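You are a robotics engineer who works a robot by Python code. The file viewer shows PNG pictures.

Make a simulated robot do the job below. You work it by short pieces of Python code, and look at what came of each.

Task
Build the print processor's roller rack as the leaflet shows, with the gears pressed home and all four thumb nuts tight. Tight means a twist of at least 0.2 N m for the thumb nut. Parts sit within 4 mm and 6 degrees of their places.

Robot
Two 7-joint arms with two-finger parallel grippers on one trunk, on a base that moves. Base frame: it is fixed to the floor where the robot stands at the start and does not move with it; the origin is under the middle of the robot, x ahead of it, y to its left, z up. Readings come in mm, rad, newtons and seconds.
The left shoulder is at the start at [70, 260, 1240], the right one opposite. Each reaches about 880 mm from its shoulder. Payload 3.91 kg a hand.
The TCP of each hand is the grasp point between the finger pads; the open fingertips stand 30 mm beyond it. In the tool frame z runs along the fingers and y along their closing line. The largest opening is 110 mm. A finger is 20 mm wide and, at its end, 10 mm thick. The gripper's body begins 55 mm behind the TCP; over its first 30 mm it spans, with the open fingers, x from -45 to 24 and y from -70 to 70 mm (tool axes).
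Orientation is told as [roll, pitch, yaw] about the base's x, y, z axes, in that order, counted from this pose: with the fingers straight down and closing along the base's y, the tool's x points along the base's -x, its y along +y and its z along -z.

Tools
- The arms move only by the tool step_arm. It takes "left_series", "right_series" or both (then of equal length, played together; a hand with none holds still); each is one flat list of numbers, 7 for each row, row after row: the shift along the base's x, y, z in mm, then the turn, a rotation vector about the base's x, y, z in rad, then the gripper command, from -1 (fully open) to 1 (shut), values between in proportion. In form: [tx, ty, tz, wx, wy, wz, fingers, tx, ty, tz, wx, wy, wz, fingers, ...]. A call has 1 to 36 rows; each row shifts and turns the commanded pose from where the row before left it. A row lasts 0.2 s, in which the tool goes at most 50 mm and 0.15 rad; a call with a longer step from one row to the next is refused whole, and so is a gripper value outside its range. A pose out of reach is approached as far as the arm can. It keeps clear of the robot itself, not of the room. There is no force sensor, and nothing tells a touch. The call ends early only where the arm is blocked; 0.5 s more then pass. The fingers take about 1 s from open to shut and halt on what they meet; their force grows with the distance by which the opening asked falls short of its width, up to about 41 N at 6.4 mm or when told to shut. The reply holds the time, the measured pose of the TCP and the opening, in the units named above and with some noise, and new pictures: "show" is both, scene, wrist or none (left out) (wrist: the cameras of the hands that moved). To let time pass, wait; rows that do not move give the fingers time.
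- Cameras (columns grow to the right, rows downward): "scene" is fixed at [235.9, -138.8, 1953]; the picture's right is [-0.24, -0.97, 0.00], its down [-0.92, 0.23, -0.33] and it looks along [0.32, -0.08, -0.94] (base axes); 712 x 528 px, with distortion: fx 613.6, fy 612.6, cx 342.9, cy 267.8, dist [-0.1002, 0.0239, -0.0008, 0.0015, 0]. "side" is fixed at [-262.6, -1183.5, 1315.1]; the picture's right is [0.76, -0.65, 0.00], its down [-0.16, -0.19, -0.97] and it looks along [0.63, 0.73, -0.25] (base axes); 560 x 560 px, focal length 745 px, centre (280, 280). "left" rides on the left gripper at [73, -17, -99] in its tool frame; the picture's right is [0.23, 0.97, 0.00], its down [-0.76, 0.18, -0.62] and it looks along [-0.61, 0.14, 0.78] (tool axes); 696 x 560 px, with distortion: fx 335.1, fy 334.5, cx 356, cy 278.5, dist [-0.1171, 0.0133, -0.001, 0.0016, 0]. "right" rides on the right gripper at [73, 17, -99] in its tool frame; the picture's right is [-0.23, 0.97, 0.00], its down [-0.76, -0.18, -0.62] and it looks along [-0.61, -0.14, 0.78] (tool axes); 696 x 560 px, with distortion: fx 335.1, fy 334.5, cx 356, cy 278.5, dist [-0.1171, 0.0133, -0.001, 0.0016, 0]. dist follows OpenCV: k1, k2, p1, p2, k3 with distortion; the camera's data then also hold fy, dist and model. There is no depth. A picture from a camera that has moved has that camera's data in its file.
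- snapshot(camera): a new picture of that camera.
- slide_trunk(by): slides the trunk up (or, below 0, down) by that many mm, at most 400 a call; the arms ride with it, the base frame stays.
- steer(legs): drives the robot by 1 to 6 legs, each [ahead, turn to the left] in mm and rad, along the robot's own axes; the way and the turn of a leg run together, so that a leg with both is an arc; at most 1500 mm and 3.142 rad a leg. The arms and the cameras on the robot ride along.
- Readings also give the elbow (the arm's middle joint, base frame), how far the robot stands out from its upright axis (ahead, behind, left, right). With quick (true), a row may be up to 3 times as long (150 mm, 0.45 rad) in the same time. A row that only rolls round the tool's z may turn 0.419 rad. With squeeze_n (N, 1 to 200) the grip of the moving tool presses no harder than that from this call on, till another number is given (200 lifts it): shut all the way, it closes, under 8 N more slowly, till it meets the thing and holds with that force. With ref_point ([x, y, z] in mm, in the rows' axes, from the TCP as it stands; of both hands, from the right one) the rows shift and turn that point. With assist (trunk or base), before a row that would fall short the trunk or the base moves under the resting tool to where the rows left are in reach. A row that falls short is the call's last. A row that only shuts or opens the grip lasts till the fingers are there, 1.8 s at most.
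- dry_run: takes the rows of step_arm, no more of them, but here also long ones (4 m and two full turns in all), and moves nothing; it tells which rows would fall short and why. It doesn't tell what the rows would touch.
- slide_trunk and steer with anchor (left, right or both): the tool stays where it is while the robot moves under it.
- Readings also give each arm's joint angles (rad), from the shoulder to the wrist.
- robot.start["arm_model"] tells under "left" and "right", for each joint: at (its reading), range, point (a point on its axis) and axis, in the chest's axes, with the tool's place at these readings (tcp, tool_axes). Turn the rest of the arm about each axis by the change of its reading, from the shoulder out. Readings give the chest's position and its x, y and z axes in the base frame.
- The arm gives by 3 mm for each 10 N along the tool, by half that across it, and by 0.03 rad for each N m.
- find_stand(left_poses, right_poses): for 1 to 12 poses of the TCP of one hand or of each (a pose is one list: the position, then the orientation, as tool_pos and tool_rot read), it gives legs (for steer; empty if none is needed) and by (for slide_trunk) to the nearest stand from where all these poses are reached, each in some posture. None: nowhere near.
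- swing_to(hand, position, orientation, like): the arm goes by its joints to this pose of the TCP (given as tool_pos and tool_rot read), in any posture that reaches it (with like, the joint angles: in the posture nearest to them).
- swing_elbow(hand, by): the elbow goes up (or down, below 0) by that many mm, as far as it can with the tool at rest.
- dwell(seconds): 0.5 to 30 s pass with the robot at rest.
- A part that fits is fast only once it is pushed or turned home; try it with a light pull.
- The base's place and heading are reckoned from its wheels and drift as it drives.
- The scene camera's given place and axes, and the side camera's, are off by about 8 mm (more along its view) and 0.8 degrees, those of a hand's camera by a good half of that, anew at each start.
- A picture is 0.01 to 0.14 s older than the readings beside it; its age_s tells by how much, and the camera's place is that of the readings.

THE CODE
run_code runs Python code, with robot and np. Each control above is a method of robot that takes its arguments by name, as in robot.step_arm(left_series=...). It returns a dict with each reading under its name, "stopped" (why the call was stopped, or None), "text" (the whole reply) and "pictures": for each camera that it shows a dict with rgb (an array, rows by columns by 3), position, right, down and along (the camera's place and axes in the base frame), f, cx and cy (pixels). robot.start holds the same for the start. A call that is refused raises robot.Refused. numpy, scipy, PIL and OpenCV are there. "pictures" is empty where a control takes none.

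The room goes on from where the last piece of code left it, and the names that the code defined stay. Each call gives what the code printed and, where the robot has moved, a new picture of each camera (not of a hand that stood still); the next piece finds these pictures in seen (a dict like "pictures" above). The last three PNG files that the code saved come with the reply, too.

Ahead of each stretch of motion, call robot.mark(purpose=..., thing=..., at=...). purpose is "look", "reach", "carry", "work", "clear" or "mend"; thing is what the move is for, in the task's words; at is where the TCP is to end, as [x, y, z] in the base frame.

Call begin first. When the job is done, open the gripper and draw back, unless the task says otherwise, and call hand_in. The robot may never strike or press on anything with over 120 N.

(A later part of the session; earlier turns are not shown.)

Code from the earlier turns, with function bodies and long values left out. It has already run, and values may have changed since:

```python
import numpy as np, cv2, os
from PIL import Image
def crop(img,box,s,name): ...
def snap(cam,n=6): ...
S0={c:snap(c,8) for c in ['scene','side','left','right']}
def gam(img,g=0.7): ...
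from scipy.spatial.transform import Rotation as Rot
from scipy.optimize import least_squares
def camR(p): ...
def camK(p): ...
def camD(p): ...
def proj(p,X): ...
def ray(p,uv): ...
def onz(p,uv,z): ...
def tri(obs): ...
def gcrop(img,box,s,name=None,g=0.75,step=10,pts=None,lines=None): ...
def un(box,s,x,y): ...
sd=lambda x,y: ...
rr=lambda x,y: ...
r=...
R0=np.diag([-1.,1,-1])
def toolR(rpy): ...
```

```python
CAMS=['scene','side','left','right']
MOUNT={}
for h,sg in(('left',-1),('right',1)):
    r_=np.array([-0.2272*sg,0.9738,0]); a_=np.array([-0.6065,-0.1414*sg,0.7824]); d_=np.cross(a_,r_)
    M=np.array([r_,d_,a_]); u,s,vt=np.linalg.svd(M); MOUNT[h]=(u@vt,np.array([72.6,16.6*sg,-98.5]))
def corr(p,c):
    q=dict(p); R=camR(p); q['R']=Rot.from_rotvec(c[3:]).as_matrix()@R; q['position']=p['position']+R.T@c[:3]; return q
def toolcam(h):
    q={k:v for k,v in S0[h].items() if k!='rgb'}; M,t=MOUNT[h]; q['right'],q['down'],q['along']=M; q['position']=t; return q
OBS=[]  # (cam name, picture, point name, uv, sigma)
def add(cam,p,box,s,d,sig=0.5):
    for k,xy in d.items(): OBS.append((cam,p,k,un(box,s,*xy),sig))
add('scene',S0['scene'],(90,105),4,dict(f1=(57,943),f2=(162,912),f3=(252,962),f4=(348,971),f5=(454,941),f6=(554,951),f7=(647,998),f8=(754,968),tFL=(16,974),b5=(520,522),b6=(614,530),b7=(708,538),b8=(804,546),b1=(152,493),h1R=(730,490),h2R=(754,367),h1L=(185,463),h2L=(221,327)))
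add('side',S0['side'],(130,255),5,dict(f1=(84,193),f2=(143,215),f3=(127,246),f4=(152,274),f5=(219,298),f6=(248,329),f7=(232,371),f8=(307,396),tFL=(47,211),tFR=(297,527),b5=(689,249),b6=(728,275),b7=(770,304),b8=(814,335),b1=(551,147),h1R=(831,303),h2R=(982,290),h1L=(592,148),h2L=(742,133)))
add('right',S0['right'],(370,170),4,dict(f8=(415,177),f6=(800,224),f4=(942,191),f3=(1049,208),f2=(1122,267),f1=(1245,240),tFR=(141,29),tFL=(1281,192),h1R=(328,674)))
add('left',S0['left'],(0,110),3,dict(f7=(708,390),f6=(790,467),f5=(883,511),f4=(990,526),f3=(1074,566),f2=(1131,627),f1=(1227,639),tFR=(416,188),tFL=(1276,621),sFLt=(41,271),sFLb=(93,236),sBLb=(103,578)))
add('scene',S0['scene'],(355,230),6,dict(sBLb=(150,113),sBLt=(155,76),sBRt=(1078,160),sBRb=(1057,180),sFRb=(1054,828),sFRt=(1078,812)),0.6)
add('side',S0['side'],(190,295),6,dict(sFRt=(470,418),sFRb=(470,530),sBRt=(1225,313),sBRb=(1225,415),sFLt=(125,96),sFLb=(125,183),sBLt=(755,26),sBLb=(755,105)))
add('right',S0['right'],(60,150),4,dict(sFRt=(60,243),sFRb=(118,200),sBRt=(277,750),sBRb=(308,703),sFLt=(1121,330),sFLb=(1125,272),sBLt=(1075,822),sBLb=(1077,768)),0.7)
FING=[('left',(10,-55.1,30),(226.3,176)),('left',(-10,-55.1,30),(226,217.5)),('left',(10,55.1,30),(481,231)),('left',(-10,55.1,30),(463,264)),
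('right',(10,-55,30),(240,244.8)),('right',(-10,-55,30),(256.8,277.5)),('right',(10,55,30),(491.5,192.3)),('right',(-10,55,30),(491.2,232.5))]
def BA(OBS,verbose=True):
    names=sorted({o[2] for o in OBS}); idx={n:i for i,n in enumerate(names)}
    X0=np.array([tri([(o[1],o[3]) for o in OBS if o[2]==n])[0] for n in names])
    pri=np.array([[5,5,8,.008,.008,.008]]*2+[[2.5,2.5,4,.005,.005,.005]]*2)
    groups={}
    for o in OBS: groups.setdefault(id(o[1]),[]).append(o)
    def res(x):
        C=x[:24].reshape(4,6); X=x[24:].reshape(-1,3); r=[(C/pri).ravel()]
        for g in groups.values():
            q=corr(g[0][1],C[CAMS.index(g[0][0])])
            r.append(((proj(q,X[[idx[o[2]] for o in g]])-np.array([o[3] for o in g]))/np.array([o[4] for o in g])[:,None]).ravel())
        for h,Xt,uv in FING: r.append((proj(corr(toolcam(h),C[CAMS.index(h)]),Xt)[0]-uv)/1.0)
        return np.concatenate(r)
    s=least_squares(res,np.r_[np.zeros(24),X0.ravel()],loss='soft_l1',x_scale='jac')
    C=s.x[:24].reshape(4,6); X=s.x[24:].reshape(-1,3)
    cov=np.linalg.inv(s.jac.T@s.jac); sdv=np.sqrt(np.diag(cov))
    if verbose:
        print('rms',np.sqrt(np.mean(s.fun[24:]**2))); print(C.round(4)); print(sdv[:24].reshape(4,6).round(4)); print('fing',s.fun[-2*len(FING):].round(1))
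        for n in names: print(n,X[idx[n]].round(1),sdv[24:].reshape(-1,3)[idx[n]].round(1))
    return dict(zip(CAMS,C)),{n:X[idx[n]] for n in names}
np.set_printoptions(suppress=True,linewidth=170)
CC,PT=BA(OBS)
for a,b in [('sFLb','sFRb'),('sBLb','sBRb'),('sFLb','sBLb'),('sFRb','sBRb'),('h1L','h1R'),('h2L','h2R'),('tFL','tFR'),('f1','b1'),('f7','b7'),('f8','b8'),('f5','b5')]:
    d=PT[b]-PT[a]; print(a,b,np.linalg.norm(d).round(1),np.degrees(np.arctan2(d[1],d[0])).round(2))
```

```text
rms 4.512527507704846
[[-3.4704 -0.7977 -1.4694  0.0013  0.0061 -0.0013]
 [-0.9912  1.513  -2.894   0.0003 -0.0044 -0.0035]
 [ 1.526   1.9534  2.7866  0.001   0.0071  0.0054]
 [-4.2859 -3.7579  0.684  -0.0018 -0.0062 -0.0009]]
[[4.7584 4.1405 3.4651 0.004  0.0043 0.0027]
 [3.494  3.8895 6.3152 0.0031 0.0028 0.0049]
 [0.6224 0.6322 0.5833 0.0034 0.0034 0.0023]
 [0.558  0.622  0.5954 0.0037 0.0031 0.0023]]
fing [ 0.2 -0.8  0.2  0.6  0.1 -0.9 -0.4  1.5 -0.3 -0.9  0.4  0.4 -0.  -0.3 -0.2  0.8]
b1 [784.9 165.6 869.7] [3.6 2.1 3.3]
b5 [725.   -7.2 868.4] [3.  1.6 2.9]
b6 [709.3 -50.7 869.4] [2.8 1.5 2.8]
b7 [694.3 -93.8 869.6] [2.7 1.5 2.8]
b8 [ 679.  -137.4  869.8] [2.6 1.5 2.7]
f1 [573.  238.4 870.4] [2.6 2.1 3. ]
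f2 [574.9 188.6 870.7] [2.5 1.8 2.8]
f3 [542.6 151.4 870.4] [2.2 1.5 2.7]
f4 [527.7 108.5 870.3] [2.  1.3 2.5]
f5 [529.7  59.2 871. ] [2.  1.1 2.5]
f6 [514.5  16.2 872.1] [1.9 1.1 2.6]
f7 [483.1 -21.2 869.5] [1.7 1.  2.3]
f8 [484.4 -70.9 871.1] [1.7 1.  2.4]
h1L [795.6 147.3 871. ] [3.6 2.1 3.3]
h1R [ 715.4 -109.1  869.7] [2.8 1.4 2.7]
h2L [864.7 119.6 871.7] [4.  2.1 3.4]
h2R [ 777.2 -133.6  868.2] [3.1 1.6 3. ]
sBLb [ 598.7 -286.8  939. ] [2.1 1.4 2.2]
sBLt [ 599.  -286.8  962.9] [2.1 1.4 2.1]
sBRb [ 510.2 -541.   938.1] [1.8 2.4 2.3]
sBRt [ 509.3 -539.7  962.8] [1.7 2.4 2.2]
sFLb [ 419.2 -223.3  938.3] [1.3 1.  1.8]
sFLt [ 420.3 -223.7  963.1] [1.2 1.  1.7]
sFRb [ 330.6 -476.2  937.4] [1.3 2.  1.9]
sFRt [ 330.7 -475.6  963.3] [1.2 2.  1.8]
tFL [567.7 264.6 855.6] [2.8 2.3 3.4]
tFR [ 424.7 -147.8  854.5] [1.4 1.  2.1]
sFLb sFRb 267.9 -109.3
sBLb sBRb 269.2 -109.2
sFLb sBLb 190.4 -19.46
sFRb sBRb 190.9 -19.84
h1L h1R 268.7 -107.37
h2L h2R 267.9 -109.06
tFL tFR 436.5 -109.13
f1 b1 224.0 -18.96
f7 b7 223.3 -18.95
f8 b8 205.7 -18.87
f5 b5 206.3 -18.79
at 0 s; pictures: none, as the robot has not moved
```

```python
for o in OBS:
    e=proj(corr(o[1],CC[o[0]]),PT[o[2]])[0]-o[3]
    if np.abs(e).max()>1: print(o[0],o[2],e.round(1))
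AM=robot.start['arm_model']
def fk(h,q,full=False):
    m=AM[h]; R=np.eye(3); t=np.zeros(3); ax=[];pt=[]
    for i in range(7):
        a=np.array(m['axis'][i]); a/=np.linalg.norm(a); p=np.array(m['point'][i])
        ax.append(R@a); pt.append(R@p+t)
        th=q[i]-m['at'][i]; K=np.array([[0,-a[2],a[1]],[a[2],0,-a[0]],[-a[1],a[0],0]])
        Ri=np.eye(3)+np.sin(th)*K+(1-np.cos(th))*K@K
        t=R@(p-Ri@p)+t; R=R@Ri
    P_=R@np.array(m['tcp'])+t; Rt=R@np.array(m['tool_axes']).T
    return (P_,Rt,np.array(ax),np.array(pt)) if full else (P_,Rt)
def ik(h,P_,Rt,q0,it=80,mid=0.0):
    rg=np.array(AM[h]['range']); q=np.array(q0,float)
    for k in range(it):
        p,R,ax,pt=fk(h,q,True)
        e=np.r_[(P_-p)/300,Rot.from_matrix(Rt@R.T).as_rotvec()]
        if np.linalg.norm(e)<2e-4: break
        J=np.vstack([np.cross(ax,p-pt).T/300,ax.T]); n=np.linalg.norm(e)
        if n>0.4: e=e*0.4/n
        W=np.ones(7)
        for _ in range(3):
            Jw=J*W; dq=W*(Jw.T@np.linalg.solve(Jw@Jw.T+2e-3*np.eye(6),e))
            bad=((q+dq>rg[:,1]-0.02)&(dq>0))|((q+dq<rg[:,0]+0.02)&(dq<0))
            if not bad.any(): break
            W[bad]=0
        q=np.clip(q+dq,rg[:,0]+0.01,rg[:,1]-0.01)
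    p,R,ax,pt=fk(h,q,True)
    return q,np.linalg.norm(P_-p),np.linalg.norm(Rot.from_matrix(Rt@R.T).as_rotvec()),pt[3]
for h in ['left','right']:
    p,R,ax,pt=fk(h,np.zeros(7),True); print(h,p.round(0),R.round(2),'\n',np.c_[ax.round(2),pt.round(0)])
print(onz(corr(S0['scene'],CC['scene']),[(315,470),(230,525),(405,525)],300))
sc=corr(S0['scene'],CC['scene'])
th=np.radians(-19.4); TV=np.array([[np.cos(th),np.sin(th),0],[-np.sin(th),np.cos(th),0],[0,0,1]])
for n,xy,z in [('nut1',(310,137),867),('nut2',(249,250),867),('nut3',(442,280),867),('nut4',(778,429),867),('g1',(553,262),880),('g2',(693,272),880),('g3',(532,390),880),('g4',(673,401),880),('gd1',(584,140),895),('gd2',(902,300),895),('gd3',(888,760),895),('tedge',(14,1028),850)]:
    X=onz(sc,un((90,105),4,*xy),z)[0]; print(n,X.round(0),(TV@X).round(0))
```

```text
right f6 [-29.5  -3.8]
left [  70.  260. -878.] [[-1.  0.  0.]
 [ 0.  1. -0.]
 [-0. -0. -1.]] 
 [[   0.   -1.    0.   70.  188.    0.]
 [   1.   -0.    0.   70.  260.    0.]
 [  -0.    0.    1.   70.  260. -113.]
 [  -0.   -1.    0.  101.  260. -378.]
 [   1.   -0.    0.   70.  260. -610.]
 [  -0.   -1.    0.   70.  260. -688.]
 [  -0.    0.    1.   70.  260. -743.]]
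right [  70. -260. -878.] [[-1. -0.  0.]
 [-0.  1.  0.]
 [-0.  0. -1.]] 
 [[   0.   -1.    0.   70. -188.    0.]
 [  -1.   -0.   -0.   70. -260.    0.]
 [   0.   -0.   -1.   70. -260. -113.]
 [  -0.   -1.    0.  101. -260. -378.]
 [  -1.   -0.    0.   70. -260. -610.]
 [   0.   -1.   -0.   70. -260. -688.]
 [   0.    0.   -1.   70. -260. -743.]]
[[ 273.34845186  -59.2998178   300.        ]
 [ 191.91623248  183.08749432  300.        ]
 [  85.55376515 -248.45990327  300.        ]]
nut1 [964.  61. 867.] [889. 378. 867.]
nut2 [907. 101. 867.] [822. 397. 867.]
nut3 [865.   8. 867.] [813. 295. 867.]
nut4 [ 743. -138.  867.] [746. 116. 867.]
g1 [853. -49. 880.] [821. 237. 880.]
g2 [ 830. -115.  880.] [821. 167. 880.]
g3 [787. -27. 880.] [751. 236. 880.]
g4 [764. -92. 880.] [751. 167. 880.]
gd1 [908. -78. 895.] [882. 228. 895.]
gd2 [ 781. -211.  895.] [807.  61. 895.]
gd3 [ 558. -151.  895.] [576.  42. 895.]
tedge [544. 271. 850.] [423. 436. 850.]
at 0 s; pictures: none, as the robot has not moved
```

```python
OBS=[(o[0],o[1],'f5',o[3],o[4]) if (o[0]=='right' and o[2]=='f6') else o for o in OBS]
CC,PT=BA(OBS,False); print(CC)
def Rz(a): return Rot.from_rotvec([0,0,a]).as_matrix()
q0={h:np.array(AM[h]['at']) for h in AM}
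import copy
AMs=copy.deepcopy(AM)
for h in AM: AM[h]['range'][6]=[-20,20]
for zc in (-350,-250,-150):
  print('tcp z rel. chest',zc)
  for x in (300,400,500,600,700):
    row=[]
    for y in (-300,-150,0,150,300,450,600):
        q,e,er,el=ik('left',np.array([x,y,zc]),R0,q0['left'],150)
        row.append('%5.2f/%5.2f/%4d'%(q[6],q[4],el[2]) if e<1 and er<0.01 else '       --       ')
    print(x,' | '.join(row))
AM=copy.deepcopy(AMs)
```

```text
{'scene': array([-3.022648  , -0.78758647, -2.10640203,  0.00105367,  0.00638405, -0.00137214]), 'side': array([-0.87242949,  1.7708219 , -4.07083031,  0.00040509, -0.0046222 , -0.00332625]), 'left': array([1.4270074 , 1.99194561, 2.81647925, 0.00062116, 0.00653416, 0.00512783]), 'right': array([-4.24892453, -3.75481354,  0.66821779, -0.00178184, -0.00599013, -0.00106373])}
tcp z rel. chest -350
300        --        |        --        | -2.44/-1.16/  13 | -2.61/-0.60/  98 |        --        | -3.82/-1.27/ -10 | -4.47/-1.31/ -20
400        --        |        --        | -2.84/-1.23/  -2 | -2.96/-1.13/  18 | -3.34/-0.85/  72 | -3.87/-0.99/  46 | -4.44/-1.18/   5
500        --        |        --        | -3.20/-1.21/  -2 | -3.33/-1.23/  -4 | -3.60/-1.12/  18 | -3.93/-0.87/  59 | -4.38/-0.92/  36
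600        --        |        --        | -3.59/-1.20/ -14 | -3.66/-1.21/  -5 | -3.91/-1.21/  -5 | -4.22/-1.11/   6 | -4.48/-0.90/ -17
700        --        |        --        |        --        |        --        | -4.20/-1.09/ -51 |        --        |        --       
tcp z rel. chest -250
300        --        |        --        | -2.34/-1.23/  93 |        --        |        --        | -3.69/-1.46/  42 | -4.38/-1.46/  41
400        --        |        --        | -2.75/-1.27/  81 | -2.86/-1.31/  74 | -3.26/-0.88/ 163 | -3.81/-1.19/  99 | -4.40/-1.36/  60
500        --        |        --        | -3.13/-1.28/  72 | -3.25/-1.32/  68 | -3.54/-1.26/  83 | -3.94/-1.11/ 107 | -4.45/-1.19/  82
600        --        |        --        | -3.55/-1.30/  57 | -3.62/-1.31/  63 | -3.84/-1.26/  74 | -4.19/-1.22/  75 | -4.64/-1.15/  45
700        --        |        --        |        --        | -4.01/-1.20/  14 | -4.26/-1.26/  28 |        --        |        --       
tcp z rel. chest -150
300        --        |        --        | -2.33/-1.20/ 181 |        --        |        --        |        --        |        --       
400        --        |        --        | -2.74/-1.30/ 158 | -2.85/-1.34/ 152 | -3.24/-1.10/ 200 | -3.81/-1.33/ 154 |        --       
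500        --        |        --        | -3.15/-1.36/ 144 | -3.25/-1.40/ 139 | -3.54/-1.33/ 153 | -4.00/-1.37/ 143 | -4.53/-1.37/ 136
600        --        |        --        | -3.61/-1.39/ 122 | -3.63/-1.37/ 137 | -3.87/-1.35/ 141 | -4.28/-1.39/ 131 |        --       
700        --        |        --        |        --        |        --        |        --        |        --        |        --
at 0 s; pictures: none, as the robot has not moved
```

```python
# shelf corners, to know how near the base may go
L_=corr(S0['left'],CC['left']); R_=corr(S0['right'],CC['right'])
for a,b in [((184,18),(497,95)),((386,140),(497,95)),((184,18),(268,70)),((416,246),(618,162))]:
    X,e=tri([(L_,np.array(a)),(R_,np.array(b))]); print((TV@X).round(0),e)
def test_stand(v0,l0,hd,dz=0):
    Rb=Rz(np.radians(hd)); 
    tg=[('R7',583,139,890,180),('s1',565,-124,925,180),('R4',583,277,890,180),('s4',565,-286,925,180),('R1',583,415,890,180),('up',565,100,1010,180),('s1',565,-124,1010,180),
    ('g',821,237,905,180),('gl',425,-124,925,180),('gr',425,-286,925,180),('R8',583,93,890,180),('R8u',583,93,1000,180),('gd3',576,42,915,180),('gd1',882,228,915,270),('bar',777,269,885,270),('barF',470,-205,965,270),('barFu',470,-205,1010,270),('barB',660,-205,965,270),('n1',889,378,886,180),('n1u',889,378,986,180),('n2',822,397,886,180),
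    ('sFL',470,-71,990,180),('sFLu',470,-71,1020,180),('sBR',660,-339,990,180),('sFR',470,-339,990,180)]
    p=np.array(robot.start['left_tool_pos']); yw=0; rows=[]
    out=[]
    for n,v,l,z,y in tg:
        c=Rb.T@np.array([v-v0,l-l0,z-dz]); y=np.radians(y-hd)
        rows+=[*(c-p),0,0,y-yw,0]; p=c; yw=y
        out.append((n,c))
    return rows,out
rows,out=test_stand(95,-55,-30)
p=np.array(robot.start['left_tool_pos'])
for i,(n,c) in enumerate(out):
    yw=sum(rows[5::7][:i+1])
    mid=np.array([400,250,1020.])
    r=robot.dry_run(left_series=[*(mid-p),0,0,2.5,0,*(c-mid),0,0,yw-2.5,0])
    print(n,c.round(0),r['text'][:300].replace('\n',' '))
```

```text
[293.  40. 940.] [array([-14.7,  57. ]), array([  7.1, -57.5])]
[420. 404.  73.] [array([-0.2,  1.4]), array([-0.3, -1.5])]
[ 445. -347.  -16.] [array([0.1, 0.9]), array([-0.3, -0.7])]
[439. 448. 653.] [array([ 0.1, -1.4]), array([0.4, 1.4])]
R7 [326. 412. 890.] every row is in reach
s1 [442. 175. 925.] every row is in reach
R4 [257. 532. 890.] every row is in reach
s4 [523.  35. 925.] every row is in reach
R1 [188. 651. 890.] left hand would fall short: row 2 (row 2: joint 5 at its end (1 is at the shoulder); short by 197.0 mm and 0.489 rad; another posture of the arm reaches the last pose; with assist the robot looks for a place from which the rows are in reach)
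up [ 330.  369. 1010.] every row is in reach
s1 [ 442.  175. 1010.] every row is in reach
g [483. 616. 905.] every row is in reach
gl [320. 105. 925.] every row is in reach
gr [401. -35. 925.] every row is in reach
R8 [349. 372. 890.] every row is in reach
R8u [ 349.  372. 1000.] every row is in reach
gd3 [368. 325. 915.] every row is in reach
gd1 [540. 639. 915.] every row is in reach
bar [429. 622. 885.] every row is in reach
barF [400.  58. 965.] every row is in reach
barFu [ 400.   58. 1010.] every row is in reach
barB [564. 153. 965.] every row is in reach
n1 [471. 772. 886.] left hand would fall short: row 2 (row 2: joint 3 at its end (1 is at the shoulder); short by 12.0 mm and 0.017 rad; another posture of the arm reaches the last pose; with assist the robot looks for a place from which the rows are in reach)
n1u [471. 772. 986.] left hand would fall short: row 2 (row 2: joint 3 at its end (1 is at the shoulder); short by 19.0 mm and 0.035 rad; another posture of the arm reaches the last pose; with assist the robot looks for a place from which the rows are in reach)
n2 [404. 755. 886.] every row is in reach
sFL [333. 174. 990.] every row is in reach
sFLu [ 333.  174. 1020.] every row is in reach
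sBR [631.  37. 990.] every row is in reach
sFR [467. -58. 990.] every row is in reach
at 0 s; pictures: scene, side
```

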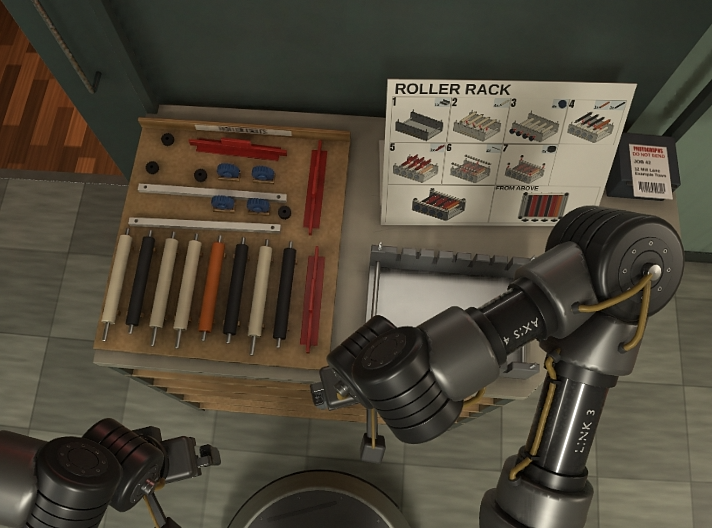

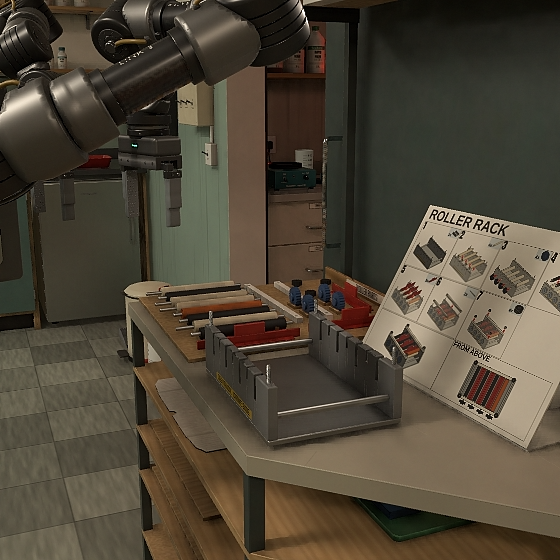

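```python
import time
t0=time.time()
def eval_stand(v0,l0,hd,dz):
    rows,out=test_stand(v0,l0,hd,dz); bad=[]
    for i,(n,c) in enumerate(out):
        if n in('s1','up','R4','g','R8','bar','barFu','sFL','gd1'): continue
        yw=sum(rows[5::7][:i+1]); mid=np.array([430,250,1020.-dz])
        r=robot.dry_run(left_series=[*(mid-p),0,0,2.5,0,*(c-mid),0,0,yw-2.5,0])
        if 'every row' not in r['text']:
            t=r['text']; bad.append(n+':'+t[t.find('(row'):t.find('rad')].replace('(1 is at the shoulder)','').replace('at its end',''))
    return bad
for cfg in [(95,0,-20,0),(95,20,-15,0),(95,0,-20,50),(95,-20,-20,50),(95,30,-20,0),(95,0,-10,0),(95,0,-30,0)]:
    print(cfg,eval_stand(*cfg),round(time.time()-t0))
```

```text
(95, 0, -20, 0) ['gr:(row 2: the arm would meet the other arm; short by 57.0 mm and 0.122 ', 'n1:(row 2: joint 3  ; short by 24.0 mm and 0.052 ', 'n1u:(row 2: joint 3  ; short by 25.0 mm and 0.052 ', 'sBR:(row 2: joint 2  ; short by 74.0 mm and 0.157 ', 'sFR:(row 2: joint 2, 5  ; short by 42.0 mm and 0.105 '] 3
(95, 20, -15, 0) ['s4:(row 2: joint 2, 5  ; short by 54.0 mm and 0.105 ', 'gr:(row 2: the arm would meet the other arm; short by 121.0 mm and 0.227 ', 'barF:(row 2: the arm would meet the other arm; short by 15.0 mm and 0.105 ', 'barB:(row 2: joint 2  ; short by 5.0 mm and 0.035 ', 'n1:(row 2: joint 3  ; short by 38.0 mm and 0.087 ', 'n1u:(row 2: joint 3  ; short by 37.0 mm and 0.087 ', 'sBR:(row 2: joint 2  ; short by 131.0 mm and 0.227 ', 'sFR:(row 2: the arm would meet the other arm; short by 111.0 mm and 0.192 '] 8
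(95, 0, -20, 50) ['s4:(row 2: joint 2  ; short by 4.0 mm and 0.0 ', 'n1:(row 2: joint 3  ; short by 31.0 mm and 0.07 ', 'n1u:(row 2: joint 3  ; short by 22.0 mm and 0.052 ', 'sBR:(row 2: joint 2  ; short by 77.0 mm and 0.175 ', 'sFR:(row 2: joint 2, 5  ; short by 44.0 mm and 0.105 '] 11
(95, -20, -20, 50) ['n1:(row 2: joint 3  ; short by 36.0 mm and 0.07 ', 'n1u:(row 2: joint 3  ; short by 26.0 mm and 0.052 ', 'sBR:(row 2: joint 2  ; short by 58.0 mm and 0.14 ', 'sFR:(row 2: joint 2, 5  ; short by 24.0 mm and 0.052 '] 14
(95, 30, -20, 0) ['s4:(row 2: joint 2  ; short by 27.0 mm and 0.07 ', 'gr:(row 2: the arm would meet the other arm; short by 84.0 mm and 0.175 ', 'n1:(row 2: joint 3  ; short by 17.0 mm and 0.035 ', 'n1u:(row 2: joint 3  ; short by 17.0 mm and 0.035 ', 'sBR:(row 2: joint 2  ; short by 103.0 mm and 0.209 ', 'sFR:(row 2: joint 2, 5  ; short by 72.0 mm and 0.157 '] 18
(95, 0, -10, 0) ['s4:(row 2: joint 2, 5  ; short by 68.0 mm and 0.122 ', 'gr:(row 2: the arm would meet the other arm; short by 139.0 mm and 0.227 ', 'barF:(row 2: the arm would meet the other arm; short by 41.0 mm and 0.262 ', 'barB:(row 2: joint 2  ; short by 24.0 mm and 0.14 ', 'n1:(row 2: joint 3  ; short by 62.0 mm and 0.122 ', 'n1u:(row 2: joint 3  ; short by 60.0 mm and 0.122 ', 'sBR:(row 2: joint 2  ; short by 147.0 mm and 0.227 ', 'sFR:(row 2: the arm would meet the other arm; short by 133.0 mm and 0.227 '] 23
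(95, 0, -30, 0) [] 25
at 0 s; pictures: scene, side
```

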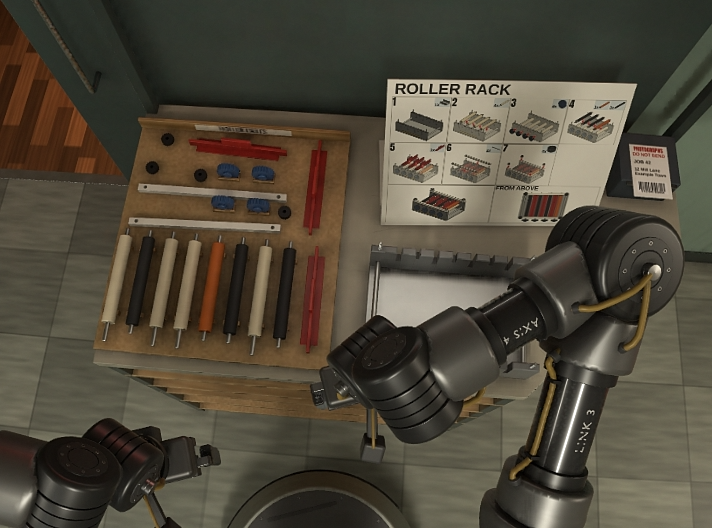

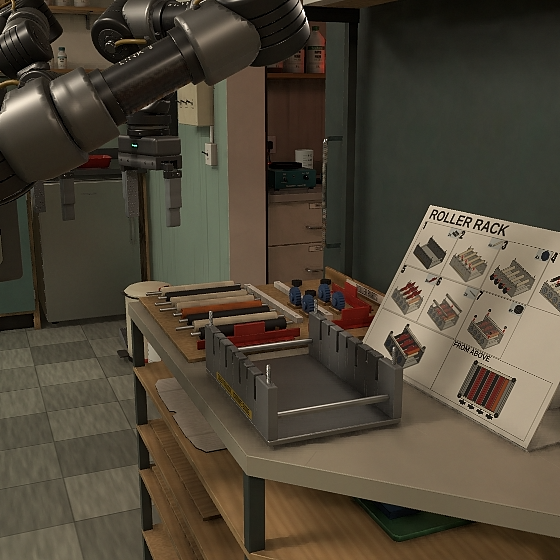

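```python
for cfg in [(95,20,-30,0),(95,-20,-30,0),(95,0,-35,0),(95,20,-35,0),(95,-20,-35,0),(95,40,-35,0),(95,20,-40,0),(80,10,-35,0),(110,10,-35,0),(95,10,-35,-30),(95,10,-35,30)]:
    print(cfg,eval_stand(*cfg))
```

```text
(95, 20, -30, 0) ['sBR:(row 2: joint 2, 3  ; short by 20.0 mm and 0.052 ']
(95, -20, -30, 0) ['n1u:(row 2: joint 3  ; short by 4.0 mm and 0.0 ']
(95, 0, -35, 0) []
(95, 20, -35, 0) []
(95, -20, -35, 0) ['R1:(row 2: joint 5  ; short by 208.0 mm and 0.541 ']
(95, 40, -35, 0) ['sBR:(row 2: joint 3  ; short by 13.0 mm and 0.052 ']
(95, 20, -40, 0) ['R1:(row 2: joint 3, 4  ; short by 311.0 mm and 0.838 ']
(80, 10, -35, 0) []
(110, 10, -35, 0) ['R1:(row 2: joint 3, 5  ; short by 176.0 mm and 0.471 ']
(95, 10, -35, -30) ['R1:(row 2: joint 3, 4, 5  ; short by 194.0 mm and 0.524 ']
(95, 10, -35, 30) []
at 0 s; pictures: scene, side
```

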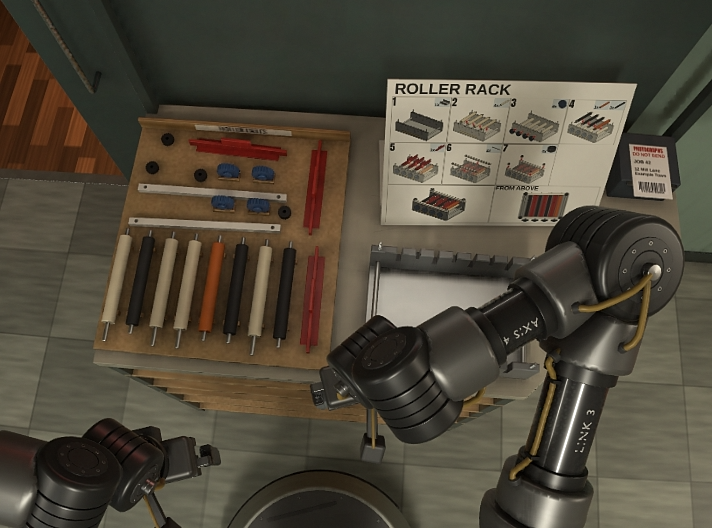

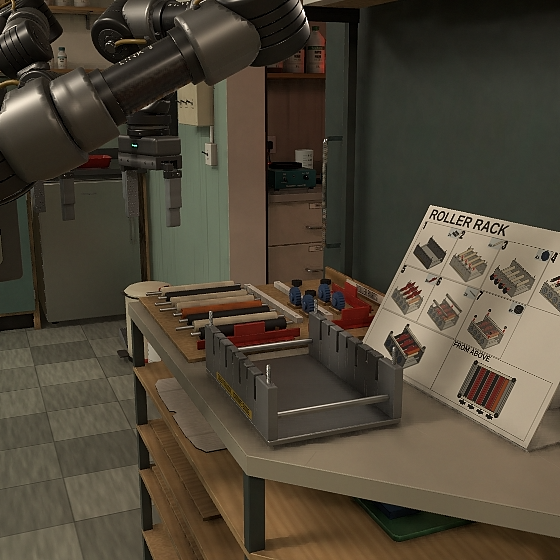

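```python
robot.mark(purpose='reach',thing='cream roller (stand at the bench)',at=[338,-188,1127])
r=robot.steer(legs=[[40,0],[52,-0.915]])
print(r['text'])
LAST=r
```

```text
clock: 3.4
left_tool_pos: [350.3, -199.4, 1128.2]
left_tool_rot: [0.0, 0.0, -0.892]
left_opening: 110.2
left_joint angles: [2.154, 0.239, -1.534, 2.487, -1.194, 0.469, -2.361]
left_elbow: [573.7, -117.1, 1449.3]
right_tool_pos: [154.0, -403.2, 1147.9]
right_tool_rot: [0.001, -0.001, -0.892]
right_opening: 110.0
right_joint angles: [2.075, 0.548, -1.41, 2.501, -1.449, 0.59, -2.686]
right_elbow: [-20.4, -577.7, 1406.5]
trunk travel left (down, up): [-750.0, 190.0]
robot x, y, heading: [87.3, -21.2, -0.893]
stands out: [466.0, 284.0, 391.0, 501.0]
chest position: [85.6, -22.3, 1240.0]
chest axes: [[0.6273, -0.7788, 0.0001], [0.7788, 0.6273, -0.0004], [0.0003, 0.0003, 1.0]]
at 3 s; pictures: scene, right, left, side
```

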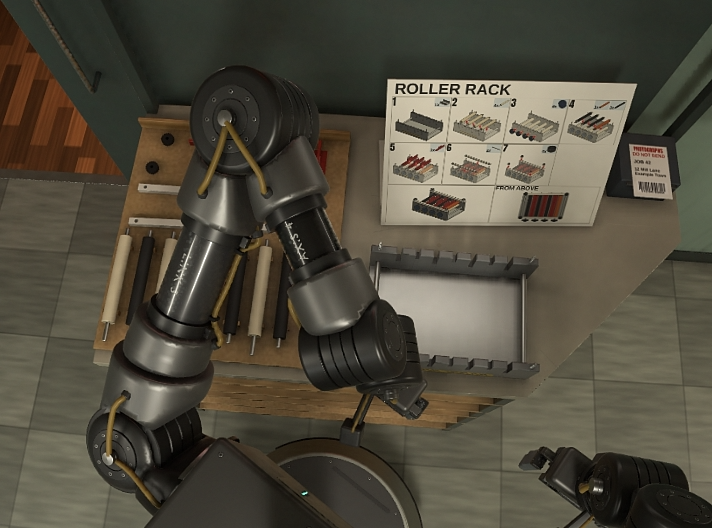

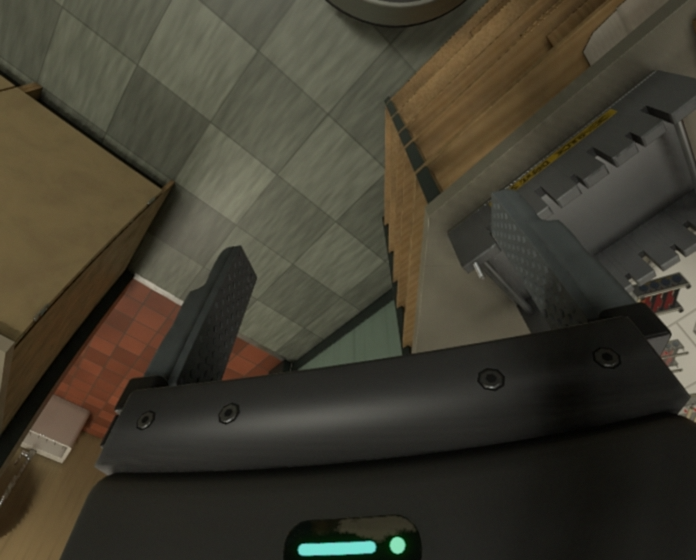

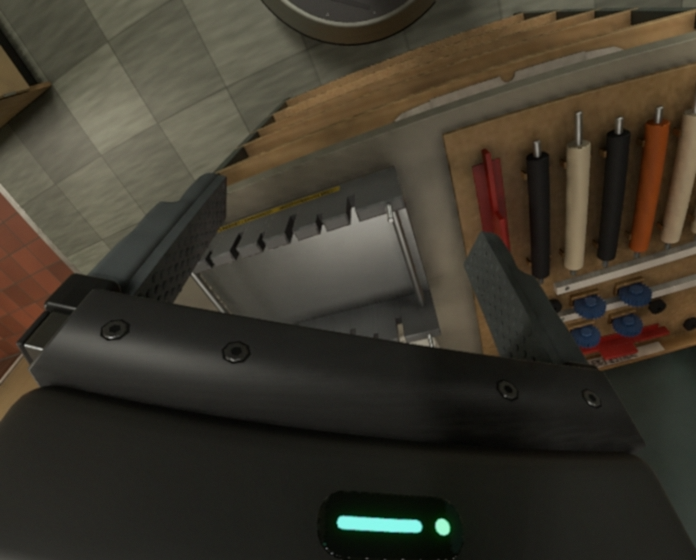

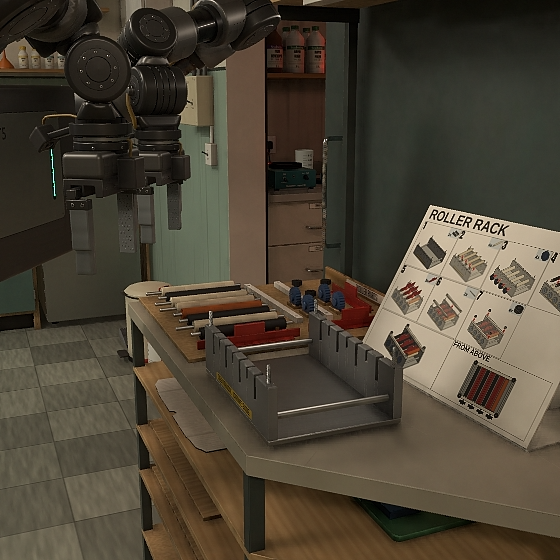

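```python
S1={c:snap(c,8) for c in ['scene','side','left','right']}
print(np.abs(robot.snapshot(camera='scene')['pictures']['scene']['rgb'].astype(float)-robot.snapshot(camera='scene')['pictures']['scene']['rgb']).mean())
for h in('left','right'):
    p_=S1[h]; Rt=toolR(LAST[h+'_tool_rot']); t=np.array(LAST[h+'_tool_pos'])
    print(h,Rt.T@(p_['position']-t), (camR(p_)@Rt).round(4))
gcrop(S1['scene']['rgb'],(360,235,550,390),7,'a.png')
gcrop(S1['left']['rgb'],(185,150,465,355),5,'b.png')
gcrop(S1['left']['rgb'],(436,90,696,370),4,'c.png')
```

```text
0.8232669035864261
left [ 75.26988243 -17.65488031 -98.        ] [[ 0.2279  0.9737  0.0023]
 [-0.7606  0.1795 -0.624 ]
 [-0.608   0.1404  0.7814]]
right [ 72.02520258  18.83532674 -98.55328843] [[-0.2275  0.9738 -0.0014]
 [-0.7607 -0.1787 -0.624 ]
 [-0.6079 -0.1409  0.7814]]
at 3 s; pictures: a.png, b.png, c.png
```

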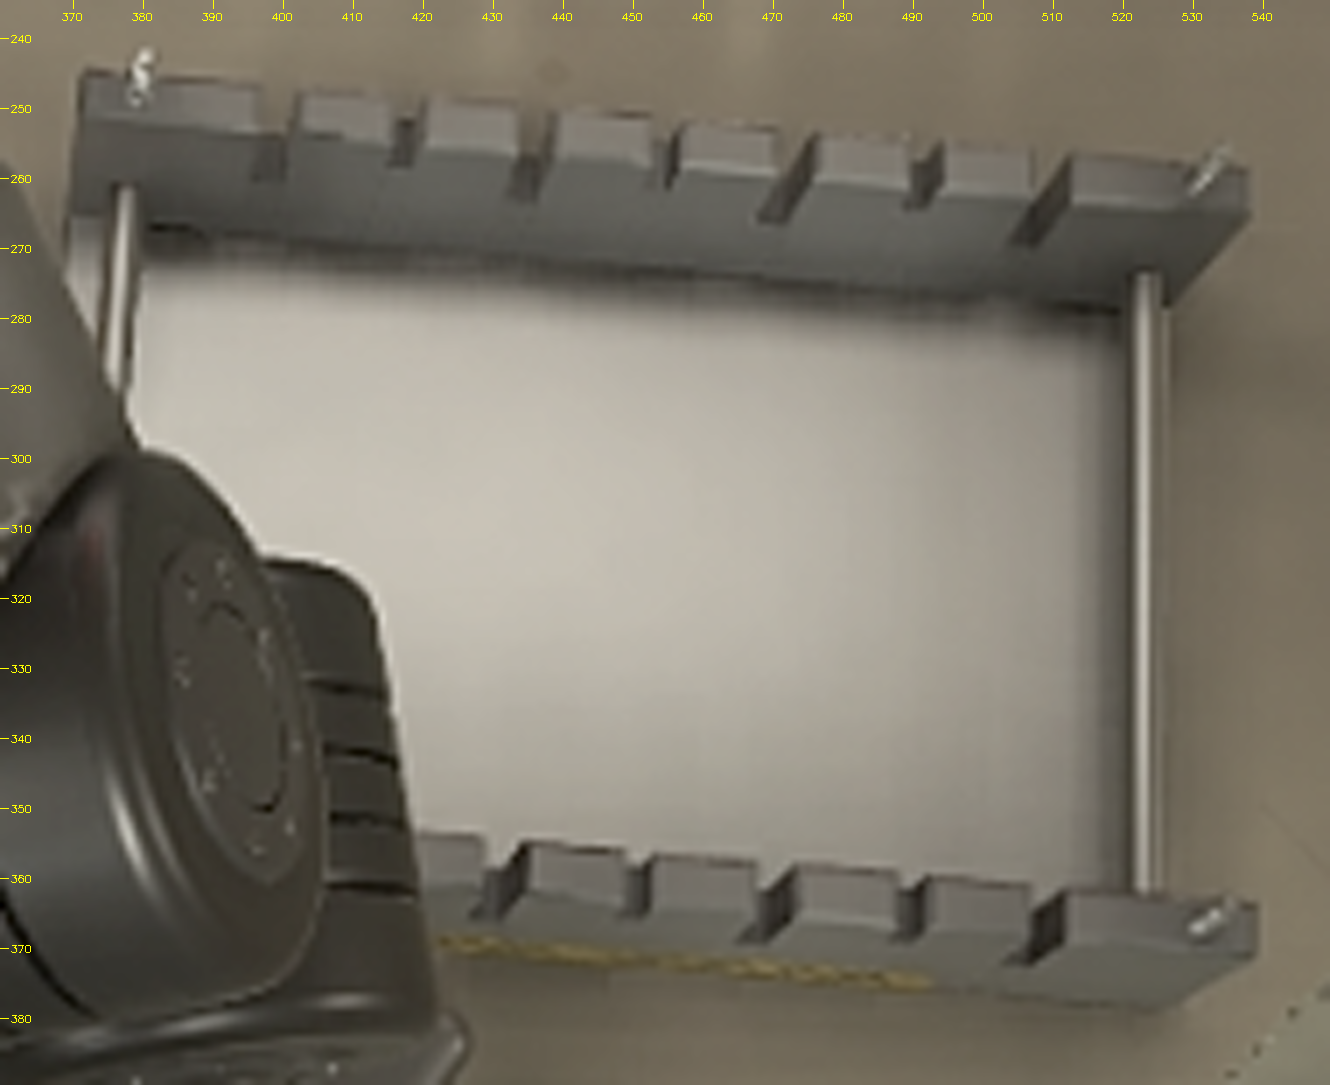

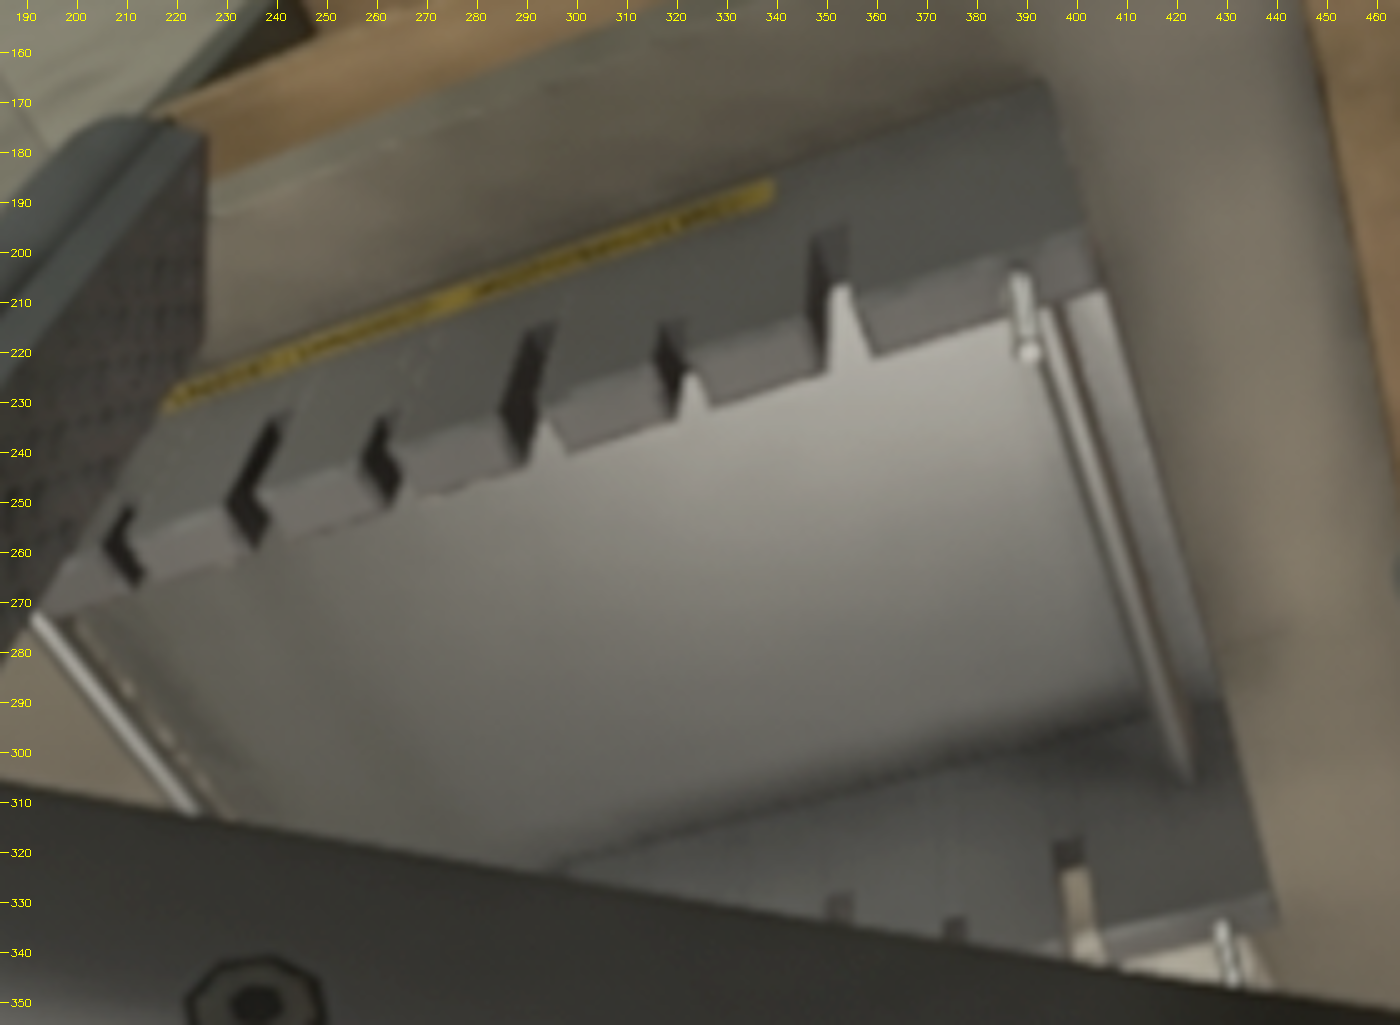

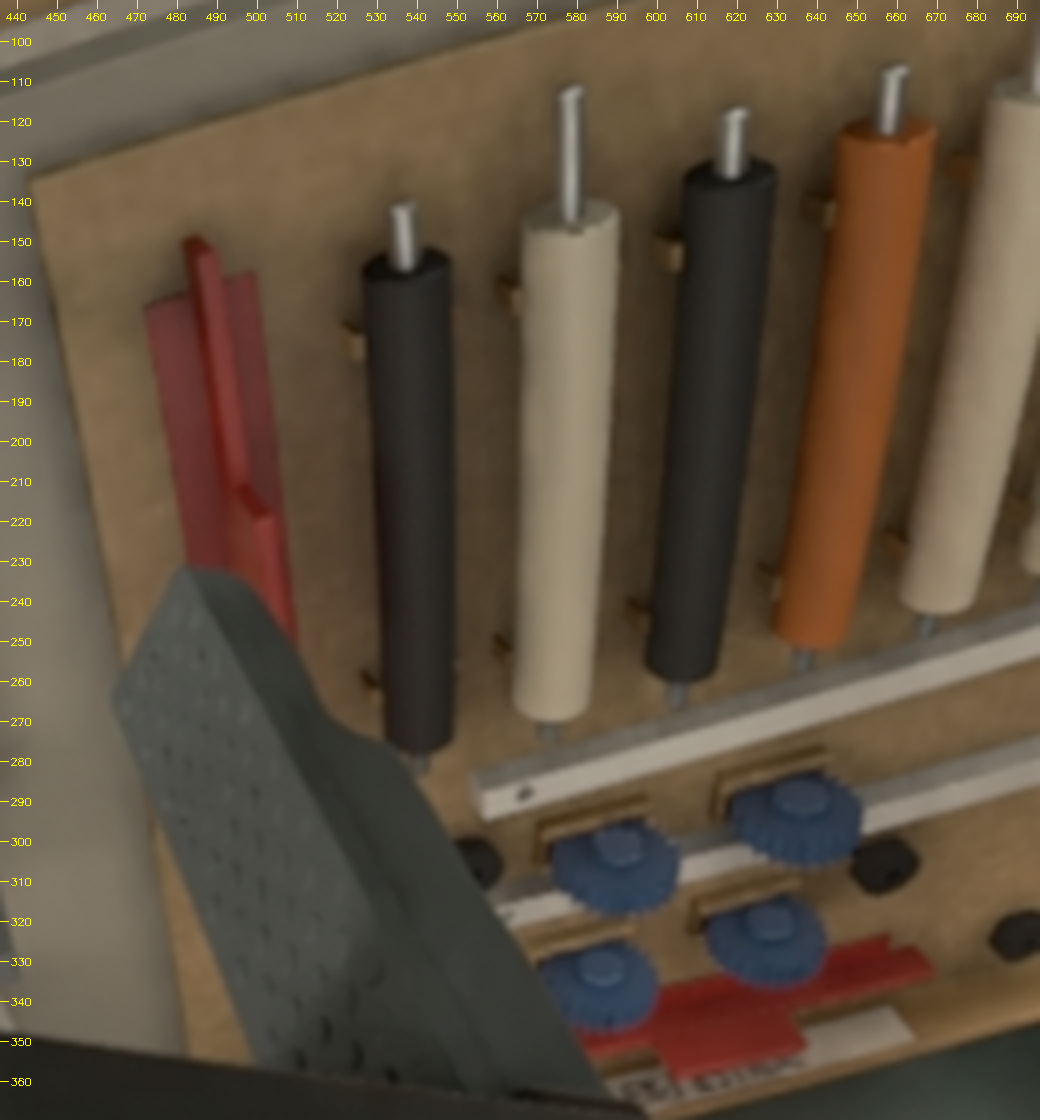

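```python
TH=np.radians(-19.4); TV=Rz(TH).T   # base -> table frame (v ahead, l left)
def t2b(x): return TV.T@np.array(x,float)
def b2t(x): return TV@np.array(x,float)
def Rtool(yaw): return Rz(TH+yaw)@R0
def gcmd(op): return float(np.clip(1-op/55.,-1,1))
CMD=dict(p=b2t(LAST['left_tool_pos']),yaw=-0.892-TH,g=-1.0)
LOG=[]
def meas(r,h='left'):
    Rt=toolR(r[h+'_tool_rot']); e=Rot.from_matrix(TV@Rt@Rtool(CMD['yaw']).T@TV.T).as_rotvec()
    return b2t(r[h+'_tool_pos']),e
def campose(p_,h='left'):
    M,t=MOUNT[h]; Rt=camR(p_).T@M; return b2t(p_['position']-Rt@t),Rt
def send(pts,show=None,dry=False,**kw):
    """pts: list of (v,l,z,yaw,g), one per row"""
    global LAST
    rows=[]; p=CMD['p'].copy(); y=CMD['yaw']
    for q in pts:
        rows+=[*t2b(np.array(q[:3])-p),0,0,q[3]-y,q[4]]; p=np.array(q[:3],float); y=q[3]
    rows=[float(x) for x in rows]
    if dry: return robot.dry_run(left_series=rows)['text']
    if show: kw['show']=show
    r=robot.step_arm(left_series=rows,**kw); LAST=r
    CMD.update(p=p,yaw=y,g=pts[-1][4])
    m,e=meas(r); LOG.append((dict(CMD),{k:v for k,v in r.items() if k not in('pictures','text')}))
    print('t%.1f cmd'%r['clock'],p.round(1),'yaw %.3f'%y,'err',(m-p).round(1),e.round(4),'open',r['left_opening'],'q',np.round(r['left_joint angles'],2),'STOP:%s'%r['stopped'] if r['stopped'] else '')
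    if r['stopped']: print(r['text'])
    return r
def path(wps,yaw=None,op=None,vmax=42,wmax=0.14,blend=25,v0=0.35,v1=0.25,acc=14,yr=(0,1),g=None):
    """rounded polyline from the commanded pose through wps; rows with easing"""
    P_=[CMD['p']]+[np.array(w,float) for w in wps]; D=[P_[0]]
    for i in range(1,len(P_)-1):
        a,b,c=P_[i-1],P_[i],P_[i+1]; la,lc=np.linalg.norm(b-a),np.linalg.norm(c-b)
        bl=blend[i-1] if hasattr(blend,'__len__') else blend
        da=min(bl,la*(0.95 if i==1 else 0.5)); dc=min(bl,lc*(0.95 if i==len(P_)-2 else 0.5))
        s,e=b+(a-b)/max(la,1e-9)*da,b+(c-b)/max(lc,1e-9)*dc
        for t in np.linspace(0,1,15): D.append((1-t)**2*s+2*t*(1-t)*b+t*t*e)
    D.append(P_[-1]); D=np.array(D); S=np.r_[0,np.cumsum(np.linalg.norm(np.diff(D,axis=0),axis=1))]; L=S[-1]
    y0=CMD['yaw']; y1=y0 if yaw is None else yaw
    vm=vmax
    if abs(y1-y0)>1e-6: vm=min(vm,wmax*L*(yr[1]-yr[0])/abs(y1-y0))
    ss=np.linspace(0,L,400); v=np.minimum(vm,np.minimum(np.sqrt((v0*vm)**2+2*acc*ss),np.sqrt((v1*vm)**2+2*acc*(L-ss))))
    T=np.r_[0,np.cumsum(np.diff(ss)/np.maximum(0.5*(v[1:]+v[:-1]),1e-9))]; n=max(1,int(np.ceil(T[-1])))
    s=np.interp(np.linspace(0,T[-1],n+1)[1:],T,ss)
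    if g is None: g=CMD['g'] if op is None else gcmd(op)
    return [(*[np.interp(x,S,D[:,k]) for k in range(3)],y0+(y1-y0)*np.clip((x/max(L,1e-9)-yr[0])/(yr[1]-yr[0]),0,1),g) for x in s]
PICS={}
def shot(name,cam='left',n=4):
    p_=snap(cam,n); p_['cam']=cam; p_['cmd']=dict(CMD); p_['r']={k:v for k,v in LAST.items() if k not in('pictures','text')}; PICS[name]=p_
    if cam=='left':
        t,Rt=campose(p_); e=Rot.from_matrix(TV@Rt@Rtool(CMD['yaw']).T@TV.T).as_rotvec()
        print('  cam-derived err',(t-CMD['p']).round(1),e.round(4))
    return p_
print(CMD)
pts=path([(583,139,1040)],yaw=np.pi,op=38)
print(len(pts),send(pts,dry=True))
robot.mark(purpose='reach',thing='cream roller',at=list(t2b((583,139,891))))
k=13
send(pts[:k]); shot('a1')
send(pts[k:]); shot('a2')
Image.fromarray(np.hstack([PICS['a1']['rgb'],PICS['a2']['rgb']])).save('a.png')
```

```text
{'p': array([ 396.64382678,  -71.7225535 , 1128.2       ]), 'yaw': np.float64(-0.5534061251131002), 'g': -1.0}
27 left hand would fall short: row 5, 6, 8, 10, 12, 14, 18 (row 5: joint 3, 4 at its end (1 is at the shoulder); short by 11.0 mm and 0.14 rad; another posture of the arm reaches the last pose; with assist the robot looks for a place from which the rows are in reach)
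t5.2 cmd [ 486.5   29.9 1085.7] yaw 1.229 err [-63.2 -72.8  27.9] [ 0.0049  0.006  -1.245 ] open 37.9 q [ 2.79 -0.04 -2.56  2.51 -0.16  0.32 -2.09] 
  cam-derived err [-64.8 -73.   28.6] [ 0.0068  0.0061 -1.2461]
t5.8 cmd [ 583.  139. 1040.] yaw 3.142 err [-155.1 -177.8   71.6] [-0.0068  0.0246 -3.0899] open 37.9 q [ 2.78 -0.03 -2.55  2.51 -0.19  0.32 -2.03] 
  cam-derived err [-156.4 -177.3   71.7] [-0.0074  0.0264 -3.0908]
at 6 s; pictures: scene, left, side, a.png
```

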